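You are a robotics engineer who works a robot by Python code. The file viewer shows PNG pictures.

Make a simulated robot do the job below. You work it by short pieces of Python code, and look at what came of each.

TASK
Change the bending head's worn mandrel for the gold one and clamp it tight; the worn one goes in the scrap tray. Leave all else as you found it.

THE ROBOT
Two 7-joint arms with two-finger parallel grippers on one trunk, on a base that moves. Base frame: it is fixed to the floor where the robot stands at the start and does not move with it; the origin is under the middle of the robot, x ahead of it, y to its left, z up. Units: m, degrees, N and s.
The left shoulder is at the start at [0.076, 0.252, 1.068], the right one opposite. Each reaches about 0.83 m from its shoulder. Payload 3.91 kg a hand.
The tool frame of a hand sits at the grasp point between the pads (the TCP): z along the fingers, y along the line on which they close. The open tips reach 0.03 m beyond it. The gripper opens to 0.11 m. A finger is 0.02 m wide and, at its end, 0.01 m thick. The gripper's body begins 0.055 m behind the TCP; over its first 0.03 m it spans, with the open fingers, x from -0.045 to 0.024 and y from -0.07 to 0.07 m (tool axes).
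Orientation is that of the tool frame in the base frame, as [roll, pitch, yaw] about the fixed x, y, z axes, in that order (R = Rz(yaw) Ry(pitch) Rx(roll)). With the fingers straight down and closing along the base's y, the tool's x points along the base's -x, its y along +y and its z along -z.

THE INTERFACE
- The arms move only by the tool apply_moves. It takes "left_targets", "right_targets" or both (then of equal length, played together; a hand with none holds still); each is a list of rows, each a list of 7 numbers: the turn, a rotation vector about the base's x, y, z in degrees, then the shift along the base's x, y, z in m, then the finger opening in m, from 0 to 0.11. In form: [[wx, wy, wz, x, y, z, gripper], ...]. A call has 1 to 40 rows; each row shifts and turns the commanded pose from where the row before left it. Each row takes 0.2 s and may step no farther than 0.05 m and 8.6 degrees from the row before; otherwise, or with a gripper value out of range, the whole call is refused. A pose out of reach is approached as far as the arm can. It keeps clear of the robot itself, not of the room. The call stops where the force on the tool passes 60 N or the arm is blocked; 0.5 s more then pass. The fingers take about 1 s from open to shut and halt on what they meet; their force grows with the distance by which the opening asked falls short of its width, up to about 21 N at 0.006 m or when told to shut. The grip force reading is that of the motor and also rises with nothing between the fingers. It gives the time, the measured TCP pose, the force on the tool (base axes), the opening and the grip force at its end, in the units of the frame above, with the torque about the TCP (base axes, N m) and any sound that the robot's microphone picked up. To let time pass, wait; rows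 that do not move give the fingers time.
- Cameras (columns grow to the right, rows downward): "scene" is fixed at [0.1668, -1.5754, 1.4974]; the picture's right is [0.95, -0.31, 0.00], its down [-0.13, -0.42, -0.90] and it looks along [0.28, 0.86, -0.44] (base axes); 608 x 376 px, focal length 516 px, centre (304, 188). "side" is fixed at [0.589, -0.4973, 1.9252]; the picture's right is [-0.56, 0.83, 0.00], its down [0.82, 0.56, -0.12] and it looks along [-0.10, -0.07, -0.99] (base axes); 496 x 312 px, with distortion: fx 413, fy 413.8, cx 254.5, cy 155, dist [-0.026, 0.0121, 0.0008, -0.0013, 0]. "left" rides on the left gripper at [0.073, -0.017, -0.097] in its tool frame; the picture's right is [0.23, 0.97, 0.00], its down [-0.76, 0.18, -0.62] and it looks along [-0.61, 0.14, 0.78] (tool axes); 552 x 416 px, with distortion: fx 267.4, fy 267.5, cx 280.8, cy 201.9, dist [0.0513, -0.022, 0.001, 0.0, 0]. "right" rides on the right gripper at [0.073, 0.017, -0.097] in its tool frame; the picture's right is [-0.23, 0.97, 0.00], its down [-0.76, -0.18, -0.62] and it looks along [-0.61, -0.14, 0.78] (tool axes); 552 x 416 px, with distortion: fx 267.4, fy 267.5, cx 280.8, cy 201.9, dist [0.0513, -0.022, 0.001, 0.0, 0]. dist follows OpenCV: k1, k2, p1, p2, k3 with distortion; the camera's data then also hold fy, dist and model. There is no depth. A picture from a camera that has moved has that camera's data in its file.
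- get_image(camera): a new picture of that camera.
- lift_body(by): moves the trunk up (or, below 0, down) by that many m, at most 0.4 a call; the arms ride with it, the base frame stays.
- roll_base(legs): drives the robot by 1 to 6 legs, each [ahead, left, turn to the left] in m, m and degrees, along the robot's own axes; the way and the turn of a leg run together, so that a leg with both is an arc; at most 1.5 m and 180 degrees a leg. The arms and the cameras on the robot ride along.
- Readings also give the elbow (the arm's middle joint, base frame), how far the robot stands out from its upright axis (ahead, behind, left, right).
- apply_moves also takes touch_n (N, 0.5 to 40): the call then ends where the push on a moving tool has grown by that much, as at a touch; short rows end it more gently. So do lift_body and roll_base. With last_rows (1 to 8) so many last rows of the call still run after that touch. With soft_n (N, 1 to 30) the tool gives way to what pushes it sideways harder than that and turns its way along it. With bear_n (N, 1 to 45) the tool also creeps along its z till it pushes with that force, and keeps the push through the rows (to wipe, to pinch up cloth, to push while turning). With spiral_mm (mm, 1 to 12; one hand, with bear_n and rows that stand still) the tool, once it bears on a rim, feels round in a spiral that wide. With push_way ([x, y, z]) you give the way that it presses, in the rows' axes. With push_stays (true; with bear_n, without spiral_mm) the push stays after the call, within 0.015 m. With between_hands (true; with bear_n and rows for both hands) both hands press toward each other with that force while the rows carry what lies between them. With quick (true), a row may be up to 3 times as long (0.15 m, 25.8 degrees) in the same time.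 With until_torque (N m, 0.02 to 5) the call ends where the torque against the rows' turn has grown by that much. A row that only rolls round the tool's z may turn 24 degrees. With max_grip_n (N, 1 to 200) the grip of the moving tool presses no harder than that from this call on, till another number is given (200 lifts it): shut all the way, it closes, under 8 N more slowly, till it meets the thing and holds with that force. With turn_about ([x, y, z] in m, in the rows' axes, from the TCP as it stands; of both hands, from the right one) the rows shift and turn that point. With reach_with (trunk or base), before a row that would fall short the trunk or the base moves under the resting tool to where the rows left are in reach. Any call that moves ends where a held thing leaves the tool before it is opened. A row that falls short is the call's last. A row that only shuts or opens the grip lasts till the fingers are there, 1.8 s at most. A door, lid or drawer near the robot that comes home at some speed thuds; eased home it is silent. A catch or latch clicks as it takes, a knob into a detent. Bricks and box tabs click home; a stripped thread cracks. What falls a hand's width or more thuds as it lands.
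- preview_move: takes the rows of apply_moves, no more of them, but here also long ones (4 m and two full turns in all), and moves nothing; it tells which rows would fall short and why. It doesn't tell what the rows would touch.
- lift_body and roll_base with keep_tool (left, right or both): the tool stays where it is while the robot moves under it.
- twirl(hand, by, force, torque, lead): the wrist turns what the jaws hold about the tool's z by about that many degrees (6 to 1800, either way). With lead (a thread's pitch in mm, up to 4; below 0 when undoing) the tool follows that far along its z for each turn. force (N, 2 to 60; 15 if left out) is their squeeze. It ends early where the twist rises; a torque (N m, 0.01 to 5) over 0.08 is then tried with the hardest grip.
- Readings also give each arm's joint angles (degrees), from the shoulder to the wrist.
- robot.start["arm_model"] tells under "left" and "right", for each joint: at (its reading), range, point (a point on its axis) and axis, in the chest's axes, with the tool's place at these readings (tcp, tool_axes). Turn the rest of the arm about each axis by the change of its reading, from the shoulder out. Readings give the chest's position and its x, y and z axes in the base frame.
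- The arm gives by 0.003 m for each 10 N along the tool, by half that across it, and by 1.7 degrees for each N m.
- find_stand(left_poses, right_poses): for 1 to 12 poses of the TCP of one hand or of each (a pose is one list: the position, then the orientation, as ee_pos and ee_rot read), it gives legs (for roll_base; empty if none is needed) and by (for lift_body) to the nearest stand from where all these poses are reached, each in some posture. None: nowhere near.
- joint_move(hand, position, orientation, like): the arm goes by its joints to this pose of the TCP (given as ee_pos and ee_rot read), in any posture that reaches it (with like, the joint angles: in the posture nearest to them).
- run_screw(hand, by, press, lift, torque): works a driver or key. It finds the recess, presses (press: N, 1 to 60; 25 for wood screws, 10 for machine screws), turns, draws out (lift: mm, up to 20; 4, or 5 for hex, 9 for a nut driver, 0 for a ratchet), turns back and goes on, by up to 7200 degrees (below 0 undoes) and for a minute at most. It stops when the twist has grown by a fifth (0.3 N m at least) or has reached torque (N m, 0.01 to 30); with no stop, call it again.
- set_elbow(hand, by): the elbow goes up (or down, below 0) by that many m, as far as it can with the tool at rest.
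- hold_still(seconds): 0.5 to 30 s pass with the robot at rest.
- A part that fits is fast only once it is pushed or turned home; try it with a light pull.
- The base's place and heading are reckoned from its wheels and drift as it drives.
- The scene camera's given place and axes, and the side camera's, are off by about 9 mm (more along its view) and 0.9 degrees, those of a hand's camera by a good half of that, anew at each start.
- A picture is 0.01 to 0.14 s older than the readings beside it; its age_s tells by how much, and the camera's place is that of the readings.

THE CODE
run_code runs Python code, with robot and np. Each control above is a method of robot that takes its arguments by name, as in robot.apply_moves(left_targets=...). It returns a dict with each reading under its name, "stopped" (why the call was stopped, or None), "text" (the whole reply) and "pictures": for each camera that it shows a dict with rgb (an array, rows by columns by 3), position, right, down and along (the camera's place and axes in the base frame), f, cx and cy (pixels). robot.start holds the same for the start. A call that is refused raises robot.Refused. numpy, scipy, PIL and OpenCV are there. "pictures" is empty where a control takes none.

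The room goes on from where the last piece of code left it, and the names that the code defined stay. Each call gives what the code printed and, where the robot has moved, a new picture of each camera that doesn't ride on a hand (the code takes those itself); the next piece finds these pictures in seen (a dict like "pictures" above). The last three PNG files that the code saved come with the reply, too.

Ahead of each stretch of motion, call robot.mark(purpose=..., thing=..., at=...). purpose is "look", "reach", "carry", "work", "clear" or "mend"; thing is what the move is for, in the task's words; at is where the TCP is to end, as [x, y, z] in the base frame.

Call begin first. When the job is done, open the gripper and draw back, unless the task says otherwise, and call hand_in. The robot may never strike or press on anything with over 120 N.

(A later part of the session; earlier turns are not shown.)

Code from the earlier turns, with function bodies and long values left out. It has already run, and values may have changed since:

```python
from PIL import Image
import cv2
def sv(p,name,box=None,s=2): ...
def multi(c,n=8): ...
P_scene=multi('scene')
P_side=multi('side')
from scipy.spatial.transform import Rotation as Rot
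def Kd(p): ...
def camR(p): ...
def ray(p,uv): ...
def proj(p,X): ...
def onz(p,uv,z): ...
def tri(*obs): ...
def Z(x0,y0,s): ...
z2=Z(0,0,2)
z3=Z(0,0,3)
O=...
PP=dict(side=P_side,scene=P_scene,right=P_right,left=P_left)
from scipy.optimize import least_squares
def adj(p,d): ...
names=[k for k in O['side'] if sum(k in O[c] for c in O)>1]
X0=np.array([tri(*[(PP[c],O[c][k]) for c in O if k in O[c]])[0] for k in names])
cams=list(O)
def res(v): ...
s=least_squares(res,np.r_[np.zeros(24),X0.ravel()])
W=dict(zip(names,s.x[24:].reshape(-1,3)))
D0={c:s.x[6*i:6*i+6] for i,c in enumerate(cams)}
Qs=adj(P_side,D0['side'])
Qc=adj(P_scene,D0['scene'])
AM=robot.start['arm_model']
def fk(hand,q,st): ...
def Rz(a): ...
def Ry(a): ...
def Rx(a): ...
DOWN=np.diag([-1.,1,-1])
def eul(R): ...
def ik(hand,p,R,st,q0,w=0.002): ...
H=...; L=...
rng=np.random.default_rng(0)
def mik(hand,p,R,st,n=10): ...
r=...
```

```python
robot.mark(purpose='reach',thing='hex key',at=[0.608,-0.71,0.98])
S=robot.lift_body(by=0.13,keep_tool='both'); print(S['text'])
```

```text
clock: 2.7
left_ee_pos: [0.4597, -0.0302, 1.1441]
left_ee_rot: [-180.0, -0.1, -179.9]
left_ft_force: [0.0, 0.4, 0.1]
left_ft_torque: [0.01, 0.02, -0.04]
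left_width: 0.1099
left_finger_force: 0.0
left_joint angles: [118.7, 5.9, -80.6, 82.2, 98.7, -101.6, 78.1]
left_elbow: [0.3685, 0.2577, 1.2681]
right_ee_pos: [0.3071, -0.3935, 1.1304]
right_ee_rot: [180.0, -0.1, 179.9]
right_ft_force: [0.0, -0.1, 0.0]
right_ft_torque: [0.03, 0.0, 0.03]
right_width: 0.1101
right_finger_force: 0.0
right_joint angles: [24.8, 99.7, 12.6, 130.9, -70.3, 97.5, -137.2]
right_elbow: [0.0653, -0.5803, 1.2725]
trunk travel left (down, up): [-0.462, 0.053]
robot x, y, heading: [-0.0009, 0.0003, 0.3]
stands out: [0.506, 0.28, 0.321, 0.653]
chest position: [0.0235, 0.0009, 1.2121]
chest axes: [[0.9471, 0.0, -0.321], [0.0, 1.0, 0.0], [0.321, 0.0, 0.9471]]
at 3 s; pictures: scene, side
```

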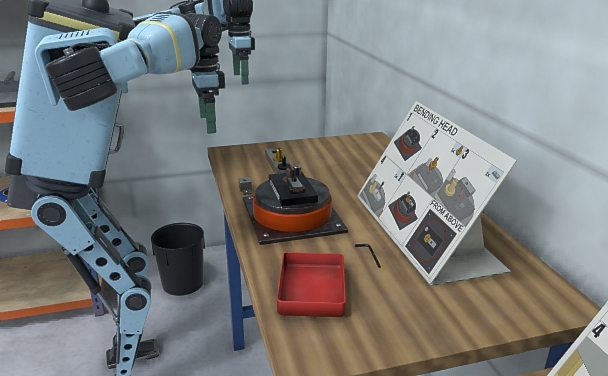

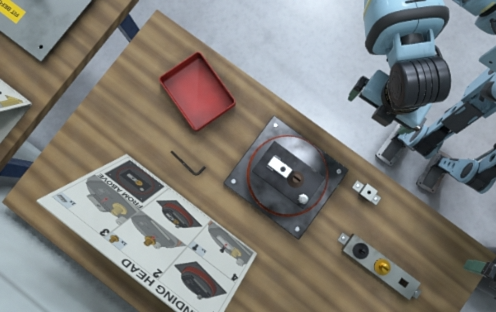

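```python
def ike(hand,p,R,st,q0,ez):
    rg=np.array(AM[hand]['range'])
    def f(q):
        P,Q,J=fk(hand,q,st)
        return np.r_[(P-p)*10,Rot.from_matrix(Q@R.T).as_rotvec(),(J[3,2]-ez)*0.1]
    s=least_squares(f,np.clip(q0,rg[:,0]+.1,rg[:,1]-.1),bounds=(rg[:,0],rg[:,1]))
    return s.x,np.linalg.norm(s.fun[:6]),fk(hand,s.x,st)[2][3]
st=dict(S); st['chest position']=np.array(S['chest position'])+[0.04,-0.6,0]
for ez in(1.0,1.1):
  q=np.array([110.,22,-90,75,-81,84,-31])
  LL=[('key',[.608,-.71,.893],Rz(-98)@DOWN)]+[(a,[.58,-.68,1.0],Rz(a/2)@Ry(-a)@Rz(-90)@DOWN) for a in(20,45,70)]
  for psi in(45,60,75,90,105,120):
    R=Rz(psi)@H; LL.append((psi,np.array([.491,-.483,1.003])-R@np.array([.055,0,.027]),R))
  for n,p,R in LL:
    q,e,el=ike('right',np.array(p),R,st,q,ez); print(ez,n,q.round(0),round(e,4),el)
q=np.array(S['left_joint angles'])
for n,p,R in [('screw',[.491,-.483,1.0],DOWN),('hold',[.409,-.273,.925],DOWN),('gold',[.543,-.15,.93],DOWN),('tray',[.45,-.75,.91],Rz(-30)@DOWN)]:
    q,e,el=ik('left',np.array(p),R,st,q); print(n,q.round(0),round(e,4),el)
```

```text
1.0 key [  66.    3.  -32.   70. -154.  111.  -51.] 0.0 [ 0.3458 -0.8502  1.    ]
1.0 20 [  66.    7.  -37.   99. -153.  114.  -56.] 0.0 [ 0.3446 -0.8758  1.    ]
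1.0 45 [  64.   25.  -49.  114. -152.   84.  -53.] 0.0 [ 0.3165 -0.9719  1.    ]
1.0 70 [  57.   38.  -54.  117. -163.   44.  -51.] 0.0 [ 0.27  -1.036  1.   ]
1.0 45 [  29.    6.  -38.  114. -164.   29.  -93.] 0.0002 [ 0.165  -0.8651  0.8822]
1.0 60 [  57.   25.  -63.  107. -164.   12.  -61.] 0.0001 [ 0.2855 -0.9689  0.9679]
1.0 75 [  78.   28.  -85.   95. -164.  -10.  -44.] 0.0002 [ 0.3502 -0.9788  1.0518]
1.0 90 [  91.   21.  -99.   80. -164.  -32.  -35.] 0.0003 [ 0.3865 -0.9445  1.1033]
1.0 105 [  96.   10. -108.   61. -164.  -56.  -29.] 0.0003 [ 0.4053 -0.8836  1.1259]
1.0 120 [  95.   -7. -115.   29. -164.  -85.  -23.] 0.0003 [ 0.3975 -0.7853  1.1158]
1.1 key [  89.   18.  -78.   70. -110.   89.  -32.] 0.0 [ 0.39   -0.9279  1.1   ]
1.1 20 [  87.   23.  -67.   99. -125.   96.  -35.] 0.0 [ 0.381  -0.9576  1.1   ]
1.1 45 [  86.   35.  -76.  114. -143.   71.  -33.] 0.0 [ 0.3509 -1.0197  1.1   ]
1.1 70 [  60.   39.  -58.  117. -164.   43.  -47.] 0.001 [ 0.2761 -1.0425  1.012 ]
1.1 45 [  29.    6.  -38.  114. -164.   29.  -93.] 0.0003 [ 0.1651 -0.8652  0.8822]
1.1 60 [  57.   25.  -63.  107. -164.   12.  -61.] 0.0005 [ 0.2856 -0.969   0.968 ]
1.1 75 [  90.   27. -100.   95. -118.  -17.  -82.] 0.0 [ 0.3735 -0.9766  1.1   ]
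1.1 90 [  91.   21.  -99.   80. -164.  -32.  -35.] 0.0 [ 0.3865 -0.9445  1.1033]
1.1 105 [  96.   10. -108.   61. -164.  -56.  -29.] 0.0001 [ 0.4053 -0.8836  1.126 ]
1.1 120 [  95.   -7. -115.   29. -164.  -85.  -23.] 0.0 [ 0.3975 -0.7855  1.1158]
screw [106.  32. -89. 107.  87. -90.  74.] 0.0 [ 0.3796 -0.195   1.1913]
hold [ 98.  71. -96. 126.  78. -79.  56.] 0.0 [ 0.2147 -0.0415  1.1781]
gold [100.  64. -92.  86.  87. -80.  23.] 0.0 [ 0.2529 -0.0612  1.1773]
tray [ 97. -13. -95.  71.  80. -84.  55.] 0.0 [ 0.3934 -0.4488  1.1378]
at 3 s; pictures: none, as the robot has not moved
```

```python
S=robot.roll_base(legs=[[0.04,-0.6,0]]); print(S['text'])
LOG=[]
def shot(c,n=6):
    ps=[robot.get_image(camera=c) for i in range(n)]
    p=dict(ps[-1]['pictures'][c]); p['rgb']=np.mean([q['pictures'][c]['rgb'].astype(float) for q in ps],0)
    if c in('left','right'):
        p['tp']=np.array(S[c+'_ee_pos']); p['tR']=Rot.from_euler('xyz',S[c+'_ee_rot'],degrees=True).as_matrix()
    p['cam']=c; LOG.append(p); return p
L1=shot('left');R1=shot('right');sv(L1,'l.png');sv(R1,'r.png')
```

```text
clock: 8.8
left_ee_pos: [0.4983, -0.6421, 1.1457]
left_ee_rot: [-180.0, -0.1, 179.5]
left_ft_force: [0.2, -0.5, 0.4]
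left_ft_torque: [0.01, -0.01, -0.06]
left_width: 0.1099
left_finger_force: 0.0
left_joint angles: [118.8, 6.0, -80.5, 82.4, 98.7, -101.6, 78.2]
left_elbow: [0.4107, -0.3537, 1.2711]
right_ee_pos: [0.3394, -1.004, 1.1304]
right_ee_rot: [-179.9, -0.1, 179.4]
right_ft_force: [0.0, 0.3, 0.2]
right_ft_torque: [-0.01, -0.05, 0.02]
right_width: 0.1101
right_finger_force: 0.1
right_joint angles: [24.9, 99.7, 12.6, 130.9, -70.2, 97.5, -137.2]
right_elbow: [0.0966, -1.1875, 1.2719]
trunk travel left (down, up): [-0.462, 0.053]
robot x, y, heading: [0.0374, -0.6081, -0.7]
stands out: [0.505, 0.28, 0.321, 0.654]
chest position: [0.0595, -0.6077, 1.2119]
chest axes: [[0.9471, -0.0097, -0.3208], [0.0103, 0.9999, 0.0003], [0.3208, -0.0036, 0.9471]]
at 9 s; pictures: scene, side, l.png, r.png
```

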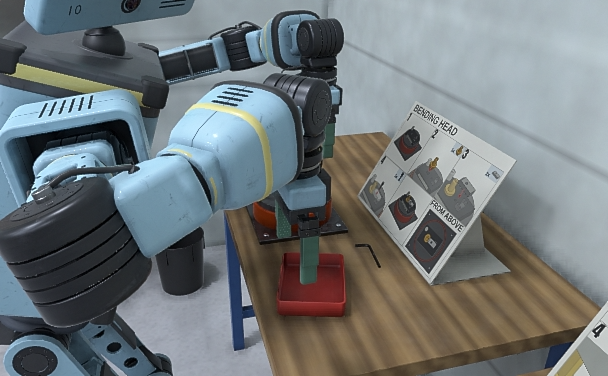

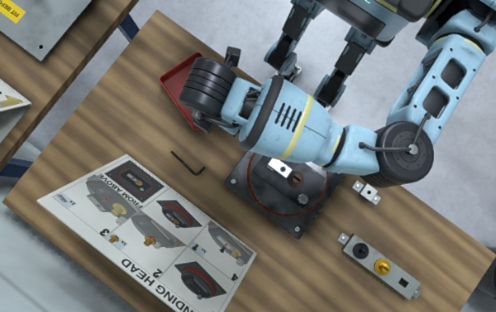

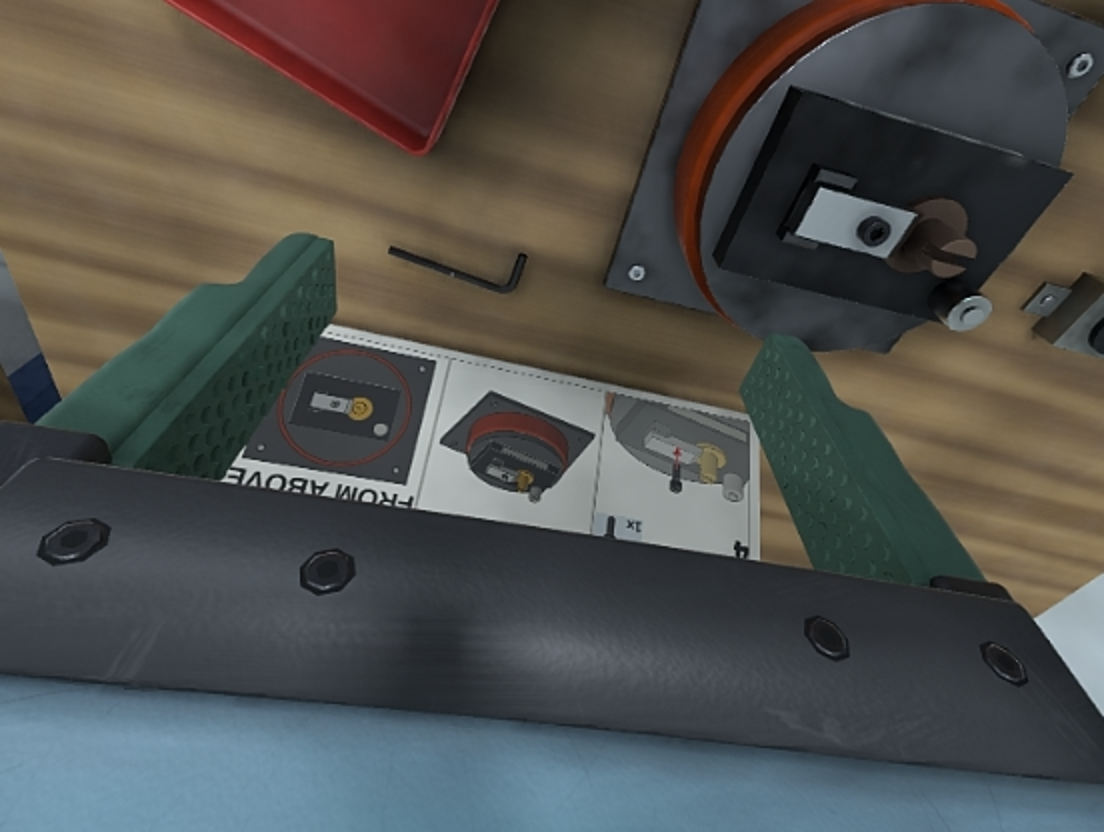

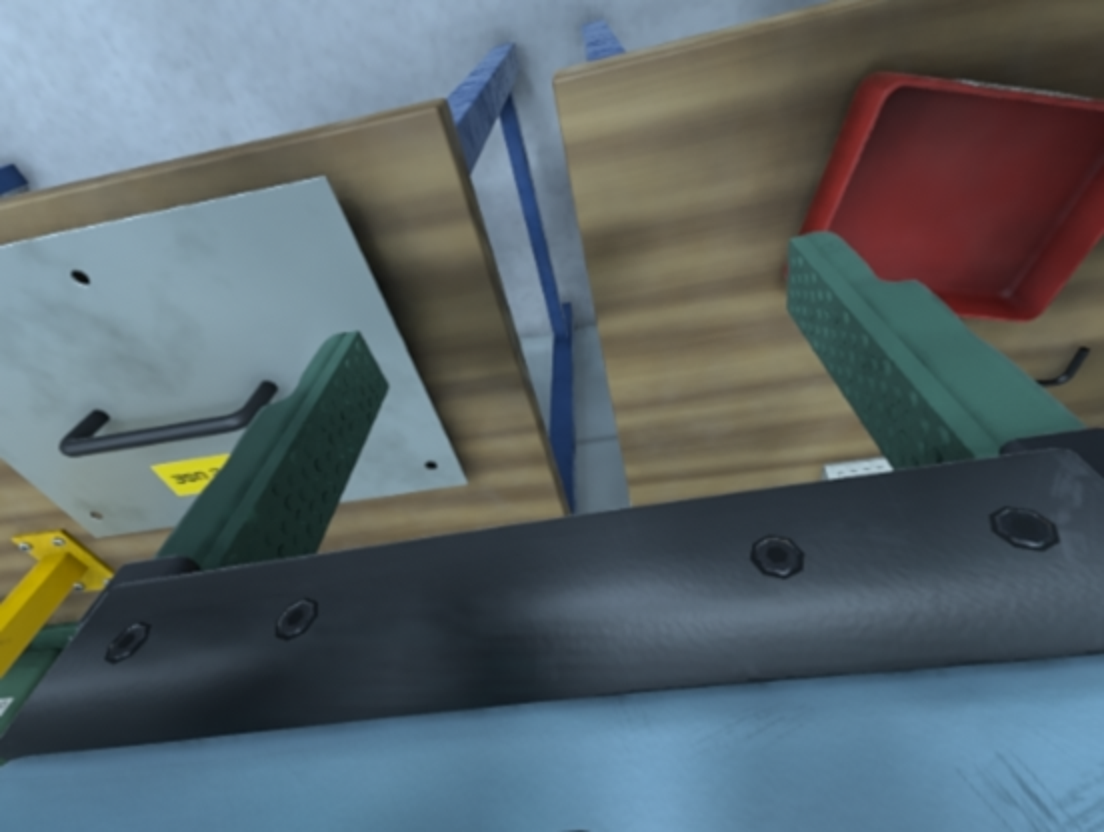

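```python
def svg(p,name,box,s,g=1.0,rot=0):
    a=np.asarray(p['rgb'],float)[box[1]:box[3],box[0]:box[2]]
    a=255*(np.clip(a,0,255)/255)**g
    a=cv2.resize(a,None,fx=s,fy=s,interpolation=cv2.INTER_CUBIC)
    Image.fromarray(np.clip(a,0,255).astype(np.uint8)).rotate(rot).save(name)
svg(L1,'a.png',(380,70,510,175),9,0.6)
svg(L1,'b.png',(180,105,330,165),8,0.7)
svg(L1,'c.png',(115,165,390,280),5,0.8,180)
```

```text
at 9 s; pictures: a.png, b.png, c.png
```

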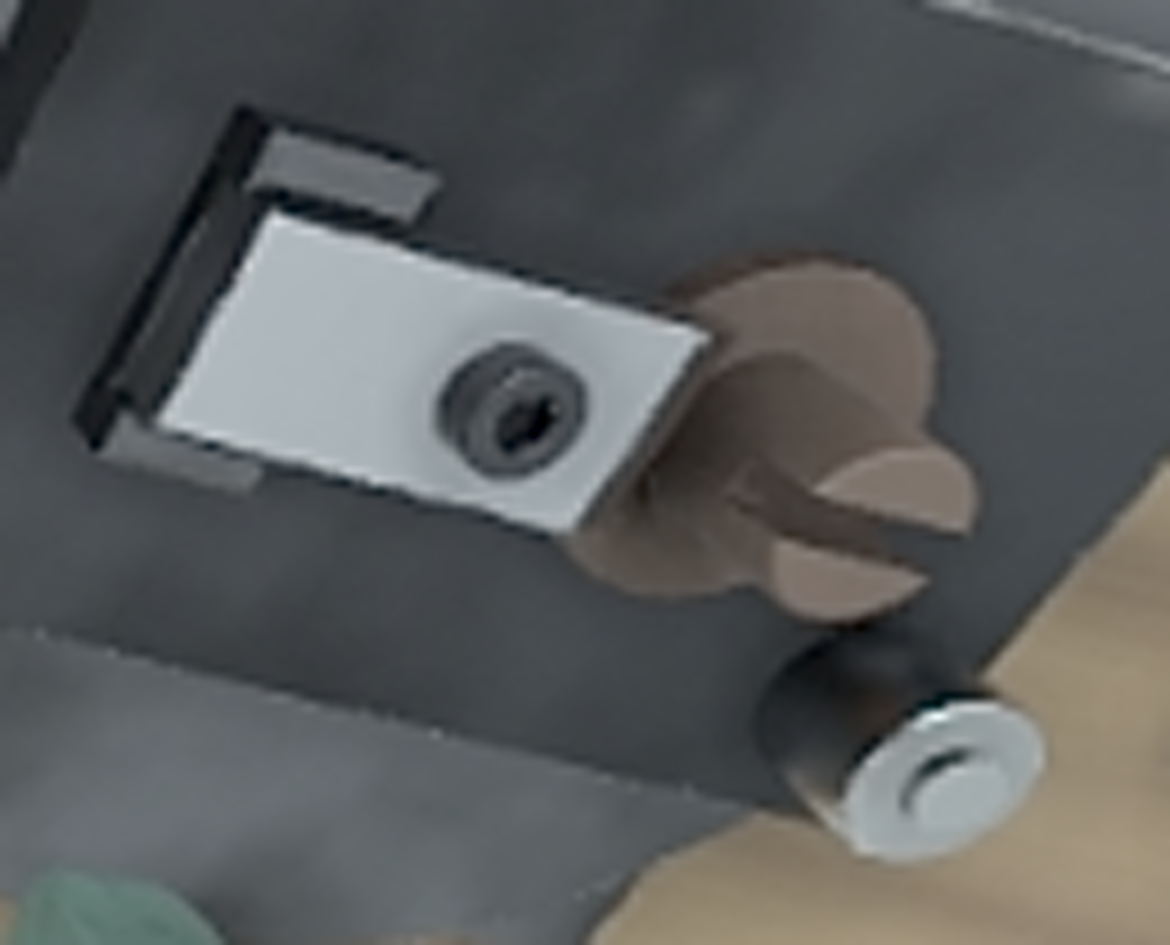

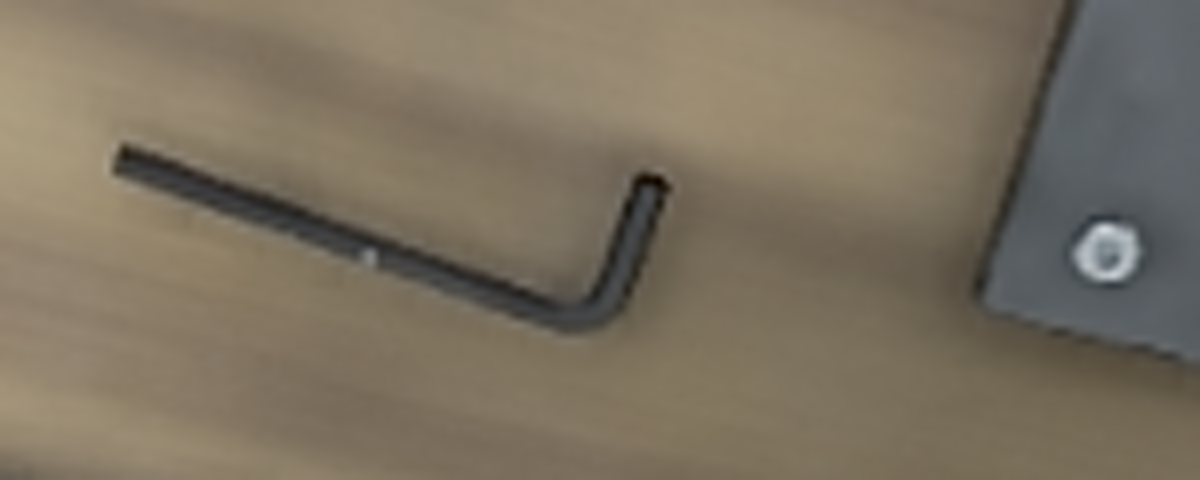

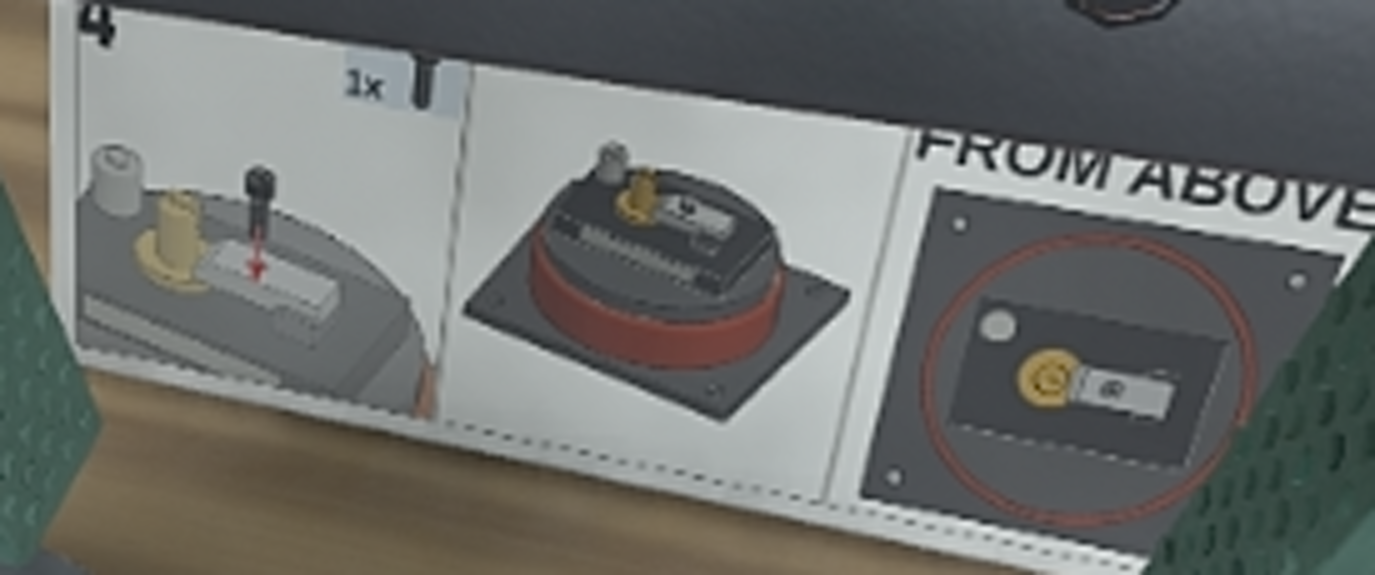

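```python
za=Z(380,70,9); zb=Z(180,105,8)
print('screw',onz(L1,za(527,420),0.976),'B',onz(L1,zb(1107,252),.878),'D',onz(L1,z2(1081,66),.878))
for n,uv in dict(kl=zb(118,160),kb=zb(605,332),ks=zb(653,183)).items(): print(n,onz(L1,uv,0.865))
def pose(h): return np.array(S[h+'_ee_pos'],float),Rot.from_euler('xyz',S[h+'_ee_rot'],degrees=True).as_matrix()
CMD={h:list(pose(h))+[0.11] for h in('left','right')}
def rows_to(h,wps,step=0.03,ang=7.0):
    p,R,g=CMD[h]; rows=[]
    for (p1,R1_,g1) in wps:
        p1=p if p1 is None else np.array(p1,float); R1_=R if R1_ is None else R1_; g1=g if g1 is None else g1
        w=np.degrees(Rot.from_matrix(R1_@R.T).as_rotvec()); d=p1-p
        n=max(1,int(np.ceil(max(np.linalg.norm(d)/step,np.linalg.norm(w)/ang)-1e-9)))
        for i in range(n): rows.append([*map(float,w/n),*map(float,d/n),float(g+(g1-g)*(i+1)/n)])
        p,R,g=p1,R1_,g1
    return rows,[p,R,g]
def show(h):
    print(h,'t',S['clock'],'stopped:',S['stopped'],'pos',S[h+'_ee_pos'],'rot',S[h+'_ee_rot'],'F',S[h+'_ft_force'],'T',S[h+'_ft_torque'],'w',S[h+'_width'],'gf',S[h+'_finger_force'],'q',S[h+'_joint angles'],'elb',S[h+'_elbow'])
    ex={k:v for k,v in S.items() if k not in robot.start}
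    if ex: print(ex)
def sync(h): CMD[h][0],CMD[h][1]=pose(h)
def go(h,wps,step=0.03,ang=7.0,still=0,**kw):
    global S
    rows,end=rows_to(h,wps,step,ang)
    rows+= [[0,0,0,0,0,0,end[2]]]*still
    S=robot.apply_moves(**{h+'_targets':rows},**kw)
    CMD[h]=end
    if S['stopped']: sync(h)
    show(h); return S
YAW=-2.3; VD=Rz(YAW)@DOWN
robot.mark(purpose='reach',thing='clamp screw',at=[0.49,-0.465,1.075])
go('left',[([0.49,-0.465,1.075],VD,0.03)])
L2=shot('left'); sv(L2,'l.png')
```

```text
screw [ 0.489  -0.4852  0.976 ] B [ 0.5758 -0.5713  0.878 ] D [ 0.4022 -0.3645  0.878 ]
kl [ 0.6041 -0.7493  0.865 ]
kb [ 0.6182 -0.6575  0.865 ]
ks [ 0.5866 -0.6537  0.865 ]
left t 10.6 stopped: None pos [0.4894, -0.4631, 1.0764] rot [-179.7, 0.2, 177.7] F [0.3, 0.1, 0.3] T [-0.01, 0.02, 0.01] w 0.0303 gf 0.1 q [110.3, 36.8, -81.4, 108.1, 94.1, -98.3, 70.0] elb [0.3701, -0.1811, 1.2175]
{"left joints allow a turn about the tool's z of": [240.0, -100.0]}
at 11 s; pictures: scene, side, l.png
```

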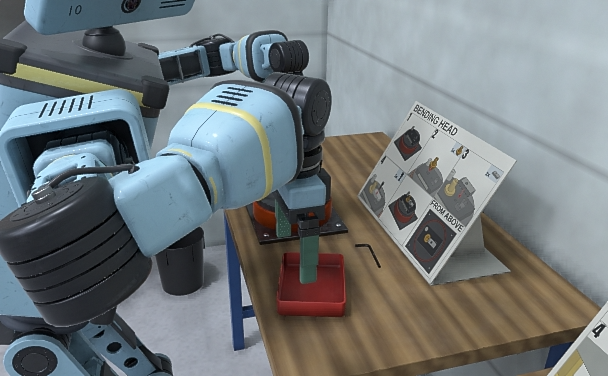

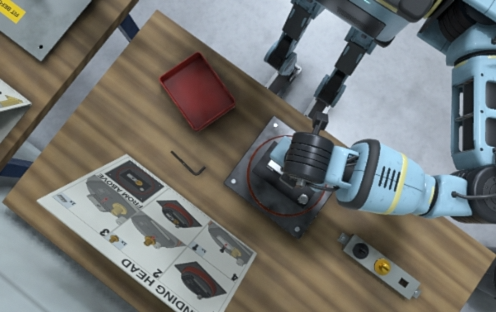

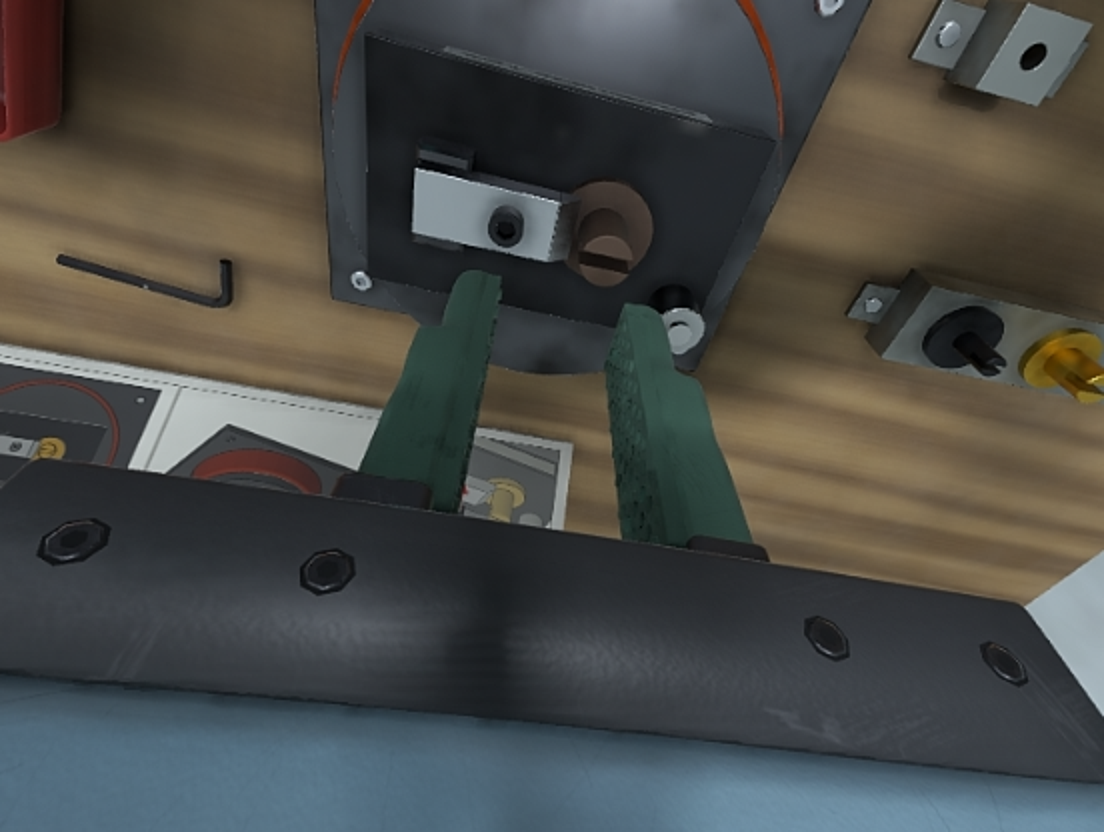

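```python
svg(L2,'a.png',(195,60,365,190),7,0.6)
def ortho(p,c,half,res,name=None,g=0.6,R=np.eye(3),grid=None):
    # picture: up = +x, left = +y
    n=int(2*half/res); t=(np.arange(n)+.5)*res-half
    Y,X=np.meshgrid(-t,-t); P=np.c_[X.ravel(),Y.ravel(),np.zeros(n*n)]@R.T+c
    uv=proj(p,P).reshape(n,n,2).astype(np.float32)-0.5
    a=cv2.remap(np.asarray(p['rgb'],np.float32),uv[...,0],uv[...,1],cv2.INTER_CUBIC)
    a=(255*(np.clip(a,0,255)/255)**g).astype(np.uint8)
    if name: Image.fromarray(a).save(name)
    return a
c1=onz(L1,za(527,420),0.976); c2=onz(L2,z2(506,230),0.976); print(c1,c2,tri((L1,za(527,420)),(L2,z2(506,230))))
a=np.hstack([ortho(L1,c1,.01,.00004),ortho(L2,c2,.01,.00004)]); Image.fromarray(np.clip(a*1.8,0,255).astype(np.uint8)).save('b.png')
svg(L2,'c.png',(15,115,195,170),7,0.7)
```

```text
[ 0.489  -0.4852  0.976 ] [ 0.4927 -0.4875  0.976 ] (array([ 0.4894, -0.4876,  0.9805]), [array([-0.3,  1.5]), array([-0.1, -2.1])])
at 11 s; pictures: a.png, b.png, c.png
```

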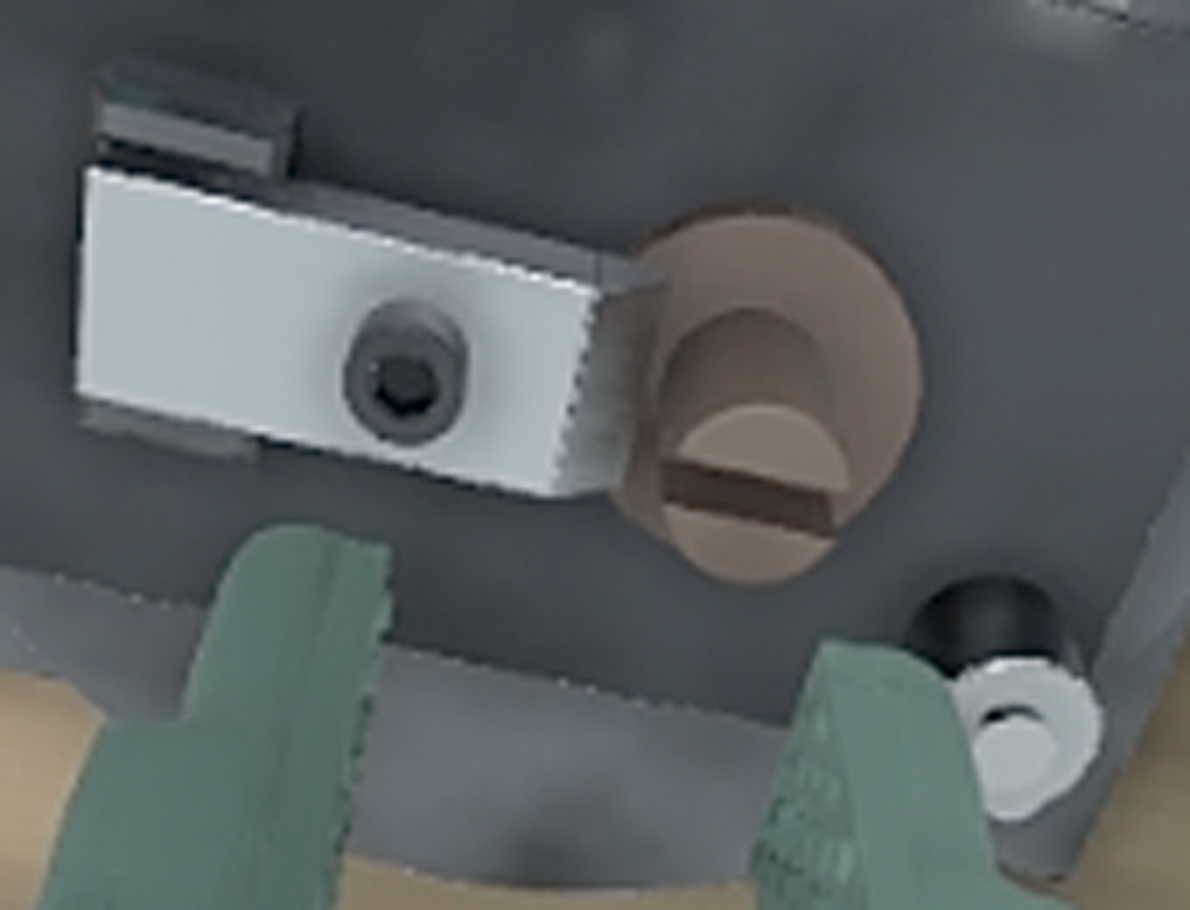

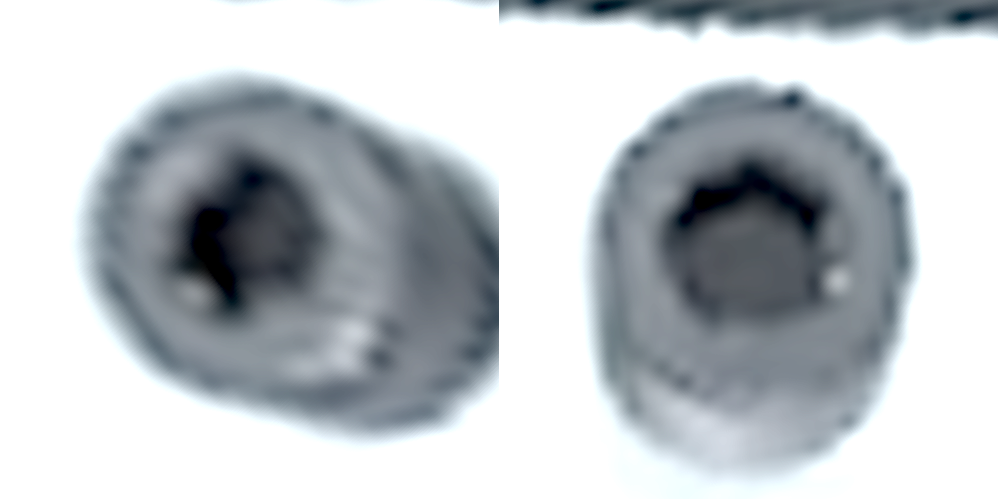

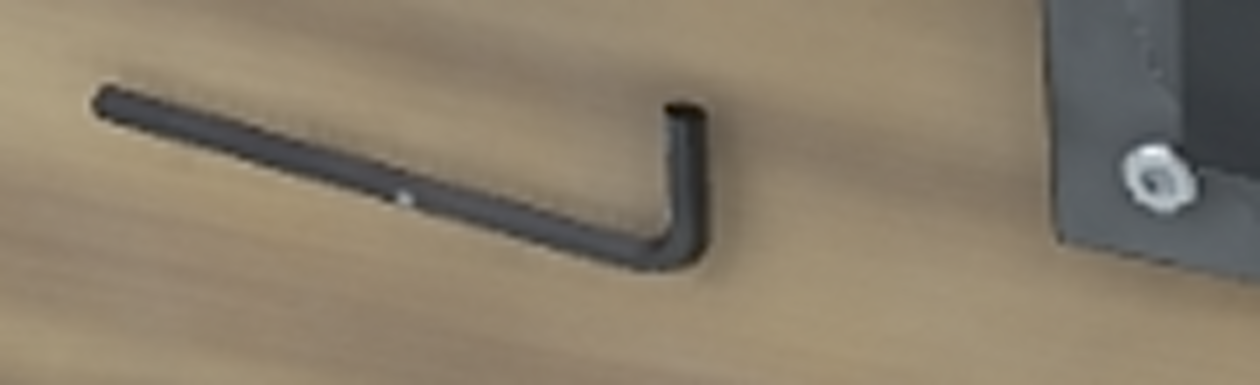

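```python
zi=Z(345,90,6)
for a,b in [(z3(381,462),zi(512,1170)),(z3(770,762),zi(75,637)),(z3(110,602),zi(1028,422))]: print('board',tri((Qs,a),(Qc,b)))
KY=-98.8; RK=Rz(KY)@DOWN
kb=np.array([0.6185,-0.658,0.865]); pk=kb-RK[:,0]*0.055; print(pk)
q0=np.array(S['right_joint angles'])
q1,e,el=ike('right',np.r_[pk[:2],0.98],RK,S,np.array([89.,18,-78,70,70,-89,148]),1.13); print(q1,e,el)
for t in np.linspace(0,1,11):
    P,Q,J=fk('right',q0+(q1-q0)*t,S); print(round(t,1),P,Q[:,2],J[5],J[3])
```

```text
board (array([ 0.6733, -0.8348,  0.8665]), [array([ 0.1, -0. ]), array([ 0.1, -0. ])])
board (array([ 0.6925, -0.4165,  0.8653]), [array([ 0.4, -0.3]), array([ 0.4, -0. ])])
board (array([ 0.8229, -0.8418,  1.1252]), [array([ 0.9, -0.3]), array([ 0.9, -0.3])])
[ 0.6101 -0.7124  0.865 ]
[ 93.7319  16.3306 -70.4564  71.3626  71.246  -99.2775 149.2071] 2.704290345713631e-13 [ 0.3941 -0.9292  1.13  ]
0.0 [ 0.3385 -1.0036  1.1316] [ 0.0005  0.0009 -1.    ] [ 0.3384 -1.0038  1.3217] [ 0.095  -1.1866  1.2706]
0.1 [ 0.3806 -0.939   1.1419] [ 0.1169  0.5477 -0.8284] [ 0.3584 -1.0432  1.2993] [ 0.0995 -1.1924  1.2219]
0.2 [ 0.4366 -0.9031  1.1909] [ 0.2783  0.8704 -0.406 ] [ 0.3836 -1.0686  1.268 ] [ 0.1153 -1.19    1.1756]
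0.3 [ 0.5041 -0.9086  1.2424] [0.4665 0.883  0.0509] [ 0.4154 -1.0764  1.2327] [ 0.1414 -1.1794  1.1346]
0.4 [ 0.58   -0.9385  1.2612] [0.6698 0.6656 0.329 ] [ 0.4527 -1.065   1.1986] [ 0.1758 -1.1611  1.1018]
0.5 [ 0.6561 -0.9595  1.2326] [0.859  0.3943 0.3263] [ 0.4928 -1.0344  1.1707] [ 0.2159 -1.1355  1.0791]
0.6 [ 0.7168 -0.9454  1.1668] [0.9725 0.2194 0.0783] [ 0.5319 -0.9871  1.152 ] [ 0.2586 -1.1033  1.0679]
0.7 [ 0.7442 -0.8926  1.0879] [ 0.939   0.1785 -0.2939] [ 0.5658 -0.9265  1.1439] [ 0.3007 -1.0655  1.0684]
0.8 [ 0.7294 -0.82    1.0207] [ 0.728   0.1968 -0.6567] [ 0.5911 -0.8574  1.1456] [ 0.3391 -1.0231  1.08  ]
0.9 [ 0.6785 -0.7541  0.9821] [ 0.3818  0.16   -0.9103] [ 0.6059 -0.7846  1.1552] [ 0.371  -0.9773  1.1013]
1.0 [ 0.6101 -0.7124  0.98  ] [ 0.0001 -0.     -1.    ] [ 0.6101 -0.7124  1.1701] [ 0.3941 -0.9292  1.13  ]
at 11 s; pictures: none, as the robot has not moved
```

```python
pm=np.array([0.45,-0.88,1.07])
q1,e,el=ike('right',pm,RK,S,np.array([89.,18,-78,70,70,-89,148]),1.15); print(q1,e,el)
for t in np.linspace(0,1,11):
    P,Q,J=fk('right',q0+(q1-q0)*t,S); print(round(t,1),P,Q[:,2],J[5],J[3])
for yaw in(-98.8,-70,-50):
  print(ike('right',pm,Rz(yaw)@DOWN,S,np.array([89.,18,-78,70,70,-89,148]),1.17))
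```

```text
[  89.6325   53.8156  -56.2306  118.6978   88.5683 -111.1264  159.4885] 3.1251326482393833e-14 [ 0.2836 -1.1155  1.15  ]
0.0 [ 0.3385 -1.0036  1.1316] [ 0.0005  0.0009 -1.    ] [ 0.3384 -1.0038  1.3217] [ 0.095  -1.1866  1.2706]
0.1 [ 0.3592 -0.9218  1.147 ] [ 0.0897  0.5095 -0.8557] [ 0.3421 -1.0187  1.3097] [ 0.0946 -1.1909  1.2437]
0.2 [ 0.3878 -0.8659  1.2043] [ 0.2049  0.8504 -0.4845] [ 0.3488 -1.0275  1.2964] [ 0.1002 -1.1925  1.2174]
0.3 [ 0.4277 -0.8531  1.2738] [ 0.3638  0.9301 -0.0492] [ 0.3585 -1.0298  1.2831] [ 0.1115 -1.1915  1.1931]
0.4 [ 0.4788 -0.8772  1.321 ] [0.5673 0.7804 0.2626] [ 0.3709 -1.0255  1.2711] [ 0.1279 -1.1879  1.1718]
0.5 [ 0.534  -0.9139  1.3237] [0.7822 0.5295 0.3281] [ 0.3853 -1.0145  1.2614] [ 0.1488 -1.1816  1.1545]
0.6 [ 0.579  -0.9366  1.2805] [0.9379 0.3189 0.1363] [ 0.4007 -0.9972  1.2547] [ 0.1733 -1.1729  1.1421]
0.7 [ 0.5966 -0.9325  1.209 ] [ 0.9498  0.2198 -0.2227] [ 0.416  -0.9743  1.2514] [ 0.2001 -1.1617  1.1352]
0.8 [ 0.5757 -0.9084  1.1355] [ 0.7668  0.1998 -0.6101] [ 0.43   -0.9464  1.2516] [ 0.2282 -1.1483  1.1342]
0.9 [ 0.5203 -0.8846  1.0843] [ 0.4142  0.1575 -0.8965] [ 0.4416 -0.9146  1.2547] [ 0.2565 -1.1329  1.1392]
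1.0 [ 0.45 -0.88  1.07] [ 0.0001 -0.     -1.    ] [ 0.45   -0.88    1.2601] [ 0.2836 -1.1155  1.15  ]
(array([  95.4544,   55.7628,  -63.6059,  118.6976,   90.7252, -106.9696,
        159.5143]), np.float64(1.213329376653606e-12), array([ 0.2803, -1.1216,  1.17  ]))
(array([  95.4551,   55.7608,  -63.6066,  118.6927,   90.7245, -106.9687,
        130.7115]), np.float64(2.3434180136243322e-11), array([ 0.2803, -1.1216,  1.17  ]))
(array([  95.4558,   55.7586,  -63.6075,  118.6896,   90.7243, -106.9684,
        110.7107]), np.float64(3.1741270870658746e-12), array([ 0.2803, -1.1215,  1.17  ]))
at 11 s; pictures: none, as the robot has not moved
```

```python
pm=np.array([0.49,-0.83,1.05]); Rm=Rz(-85)@DOWN
q1,e,el=ike('right',pm,Rm,S,np.array([89.,18,-78,70,70,-89,148]),1.17); print(q1)
robot.mark(purpose='reach',thing='hex key',at=[0.610,-0.712,0.893])
S=robot.joint_move(hand='right',position=list(pm),orientation=eul(Rm),like=list(q1)); sync('right'); show('right')
if not S['stopped']:
    go('right',[([0.57,-0.75,1.0],RK,0.05),([0.610,-0.7124,0.94],RK,0.03)])
    R2=shot('right'); sv(R2,'r.png'); L3=shot('left'); sv(L3,'l.png')
```

```text
[  98.5177   45.7545  -70.8463  110.0646   87.2147 -103.4463  147.1807]
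right t 17.5 stopped: None pos [0.4904, -0.8297, 1.0499] rot [-179.9, 0.0, 95.3] F [0.5, 0.9, 0.2] T [-0.01, -0.01, -0.01] w 0.1101 gf 0.1 q [97.8, 45.6, -69.9, 110.2, 86.9, -104.1, 147.1] elb [0.3244, -1.0781, 1.1686]
right t 19.6 stopped: None pos [0.6092, -0.7125, 0.939] rot [179.9, 0.1, 80.9] F [-0.3, 0.1, 0.5] T [0.01, -0.01, 0.06] w 0.0299 gf 0.0 q [93.2, 17.2, -77.4, 70.6, 73.3, -92.5, 150.0] elb [0.3933, -0.9343, 1.1252]
{"right joints allow a turn about the tool's z of": [20.0, -320.0]}
at 20 s; pictures: scene, side, r.png, l.png
```

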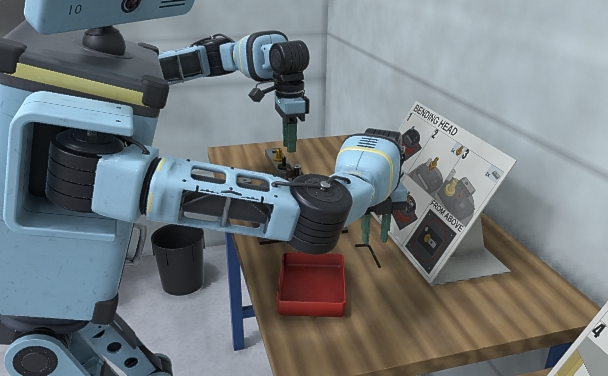

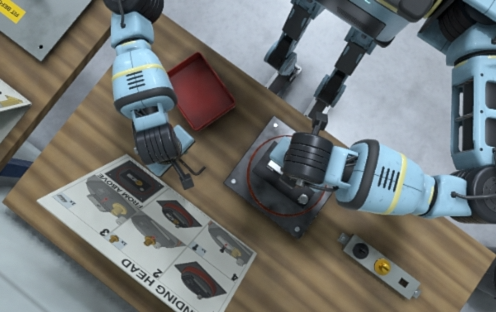

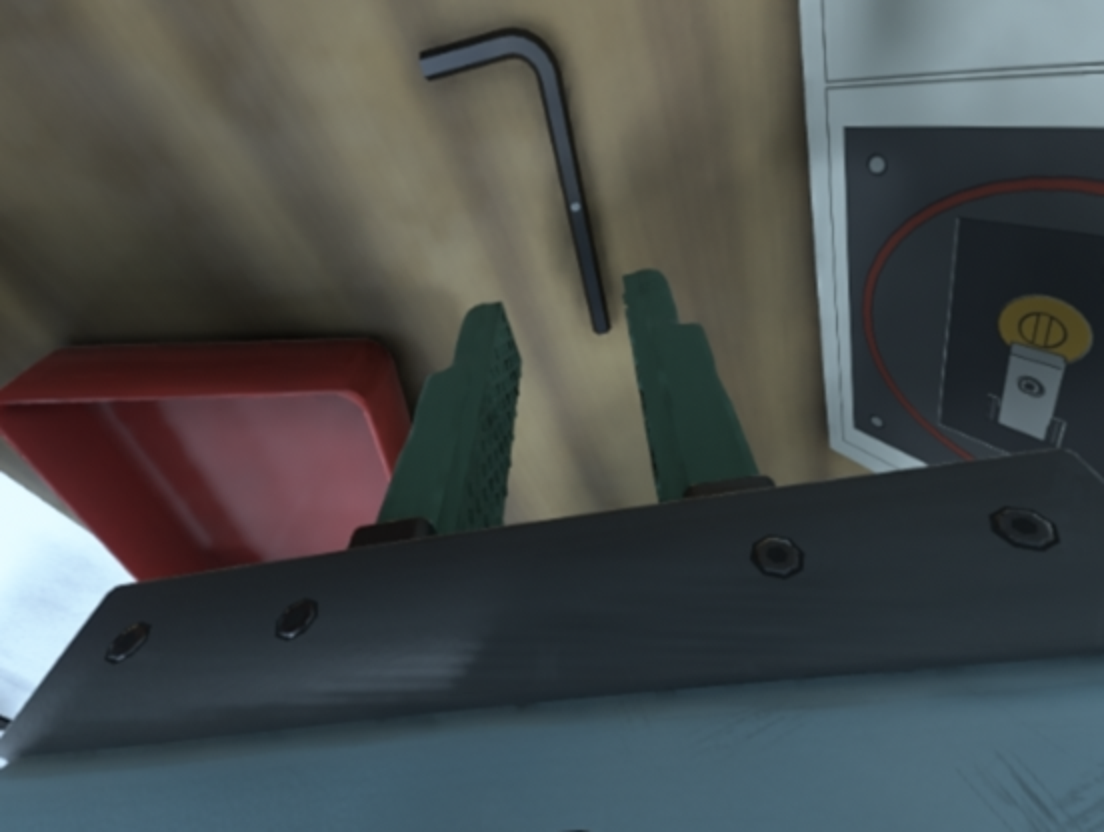

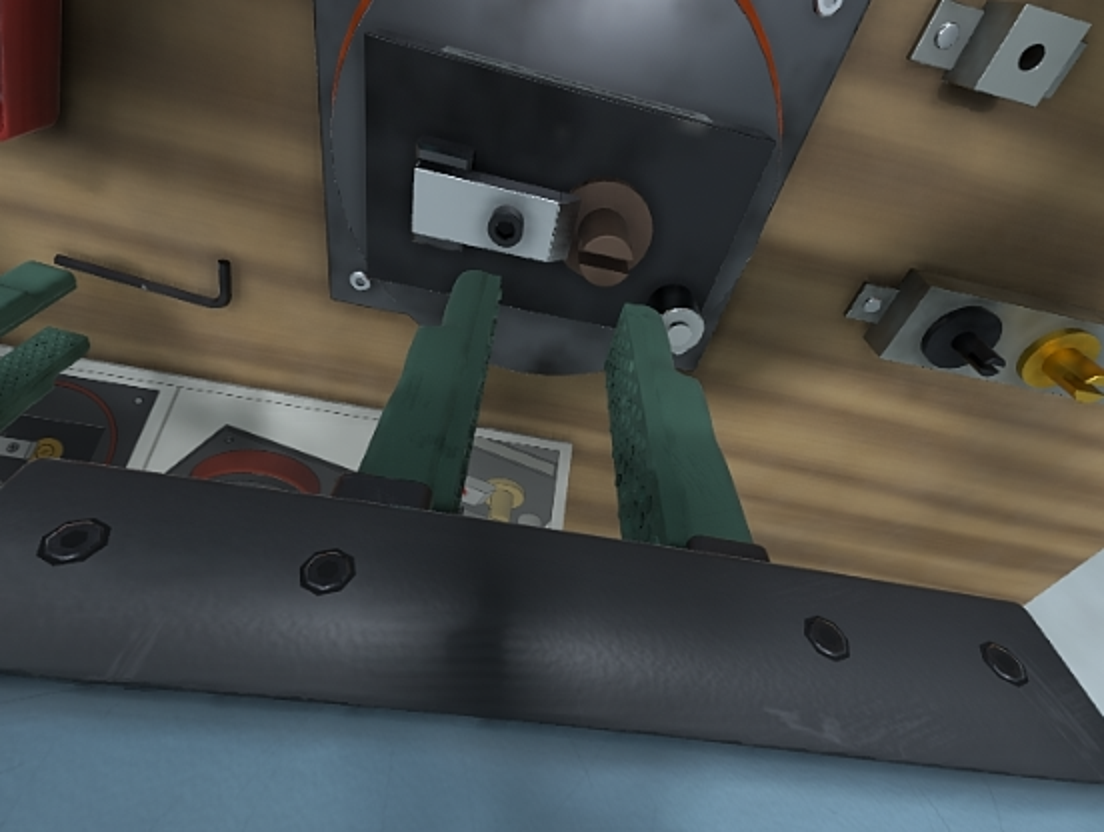

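```python
def tiles(items,name,half=20,s=8,g=0.6,cols=4):
    T=[]
    for p,(u,v) in items:
        a=np.pad(np.asarray(p['rgb'],float),((60,60),(60,60),(0,0)))[v-half+60:v+half+60,u-half+60:u+half+60]
        a=cv2.resize(255*(np.clip(a,0,255)/255)**g,None,fx=s,fy=s,interpolation=cv2.INTER_CUBIC); T.append(np.clip(a,0,255).astype(np.uint8))
    while len(T)%cols: T.append(T[0]*0)
    Image.fromarray(np.vstack([np.hstack(T[i:i+cols]) for i in range(0,len(T),cols)])).save(name)
    n=2*half*s
    def back(x,y):
        i=int(y//n)*cols+int(x//n); u,v=items[i][1]; return (u-half+(x%n)/s,v-half+(y%n)/s)
    return back
tb=tiles([(L1,(165,136)),(L1,(380,183)),(L2,(246,148)),(L2,(310,166)),(R1,(183,180)),(R1,(398,136)),(R2,(252,166)),(R2,(316,148))],'a.png',half=22,s=8)
for p in (L1,L2,L3,R1,R2): print(p['tR'].T@(p['position']-p['tp']),Rot.from_matrix(p['tR'].T@camR(p)).as_rotvec(degrees=True),p['tp'])
svg(R2,'b.png',(195,5,335,175),6,0.6)
svg(L3,'c.png',(0,115,140,200),8,0.6)
```

```text
[ 0.075  -0.0196 -0.0958] [-32.5375 -25.9316  73.6889] [ 0.4983 -0.6421  1.1457]
[ 0.0725 -0.0202 -0.0957] [-32.4206 -25.7807  73.7758] [ 0.4894 -0.4631  1.0764]
[ 0.0744 -0.0188 -0.0955] [-32.3818 -25.6704  73.7237] [ 0.4895 -0.4634  1.0767]
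[ 0.0739  0.0186 -0.0986] [-27.6485 -34.4381  98.7468] [ 0.3394 -1.004   1.1304]
[ 0.0731  0.0171 -0.099 ] [-27.5211 -34.6764  98.7425] [ 0.6092 -0.7125  0.939 ]
at 20 s; pictures: a.png, b.png, c.png
```

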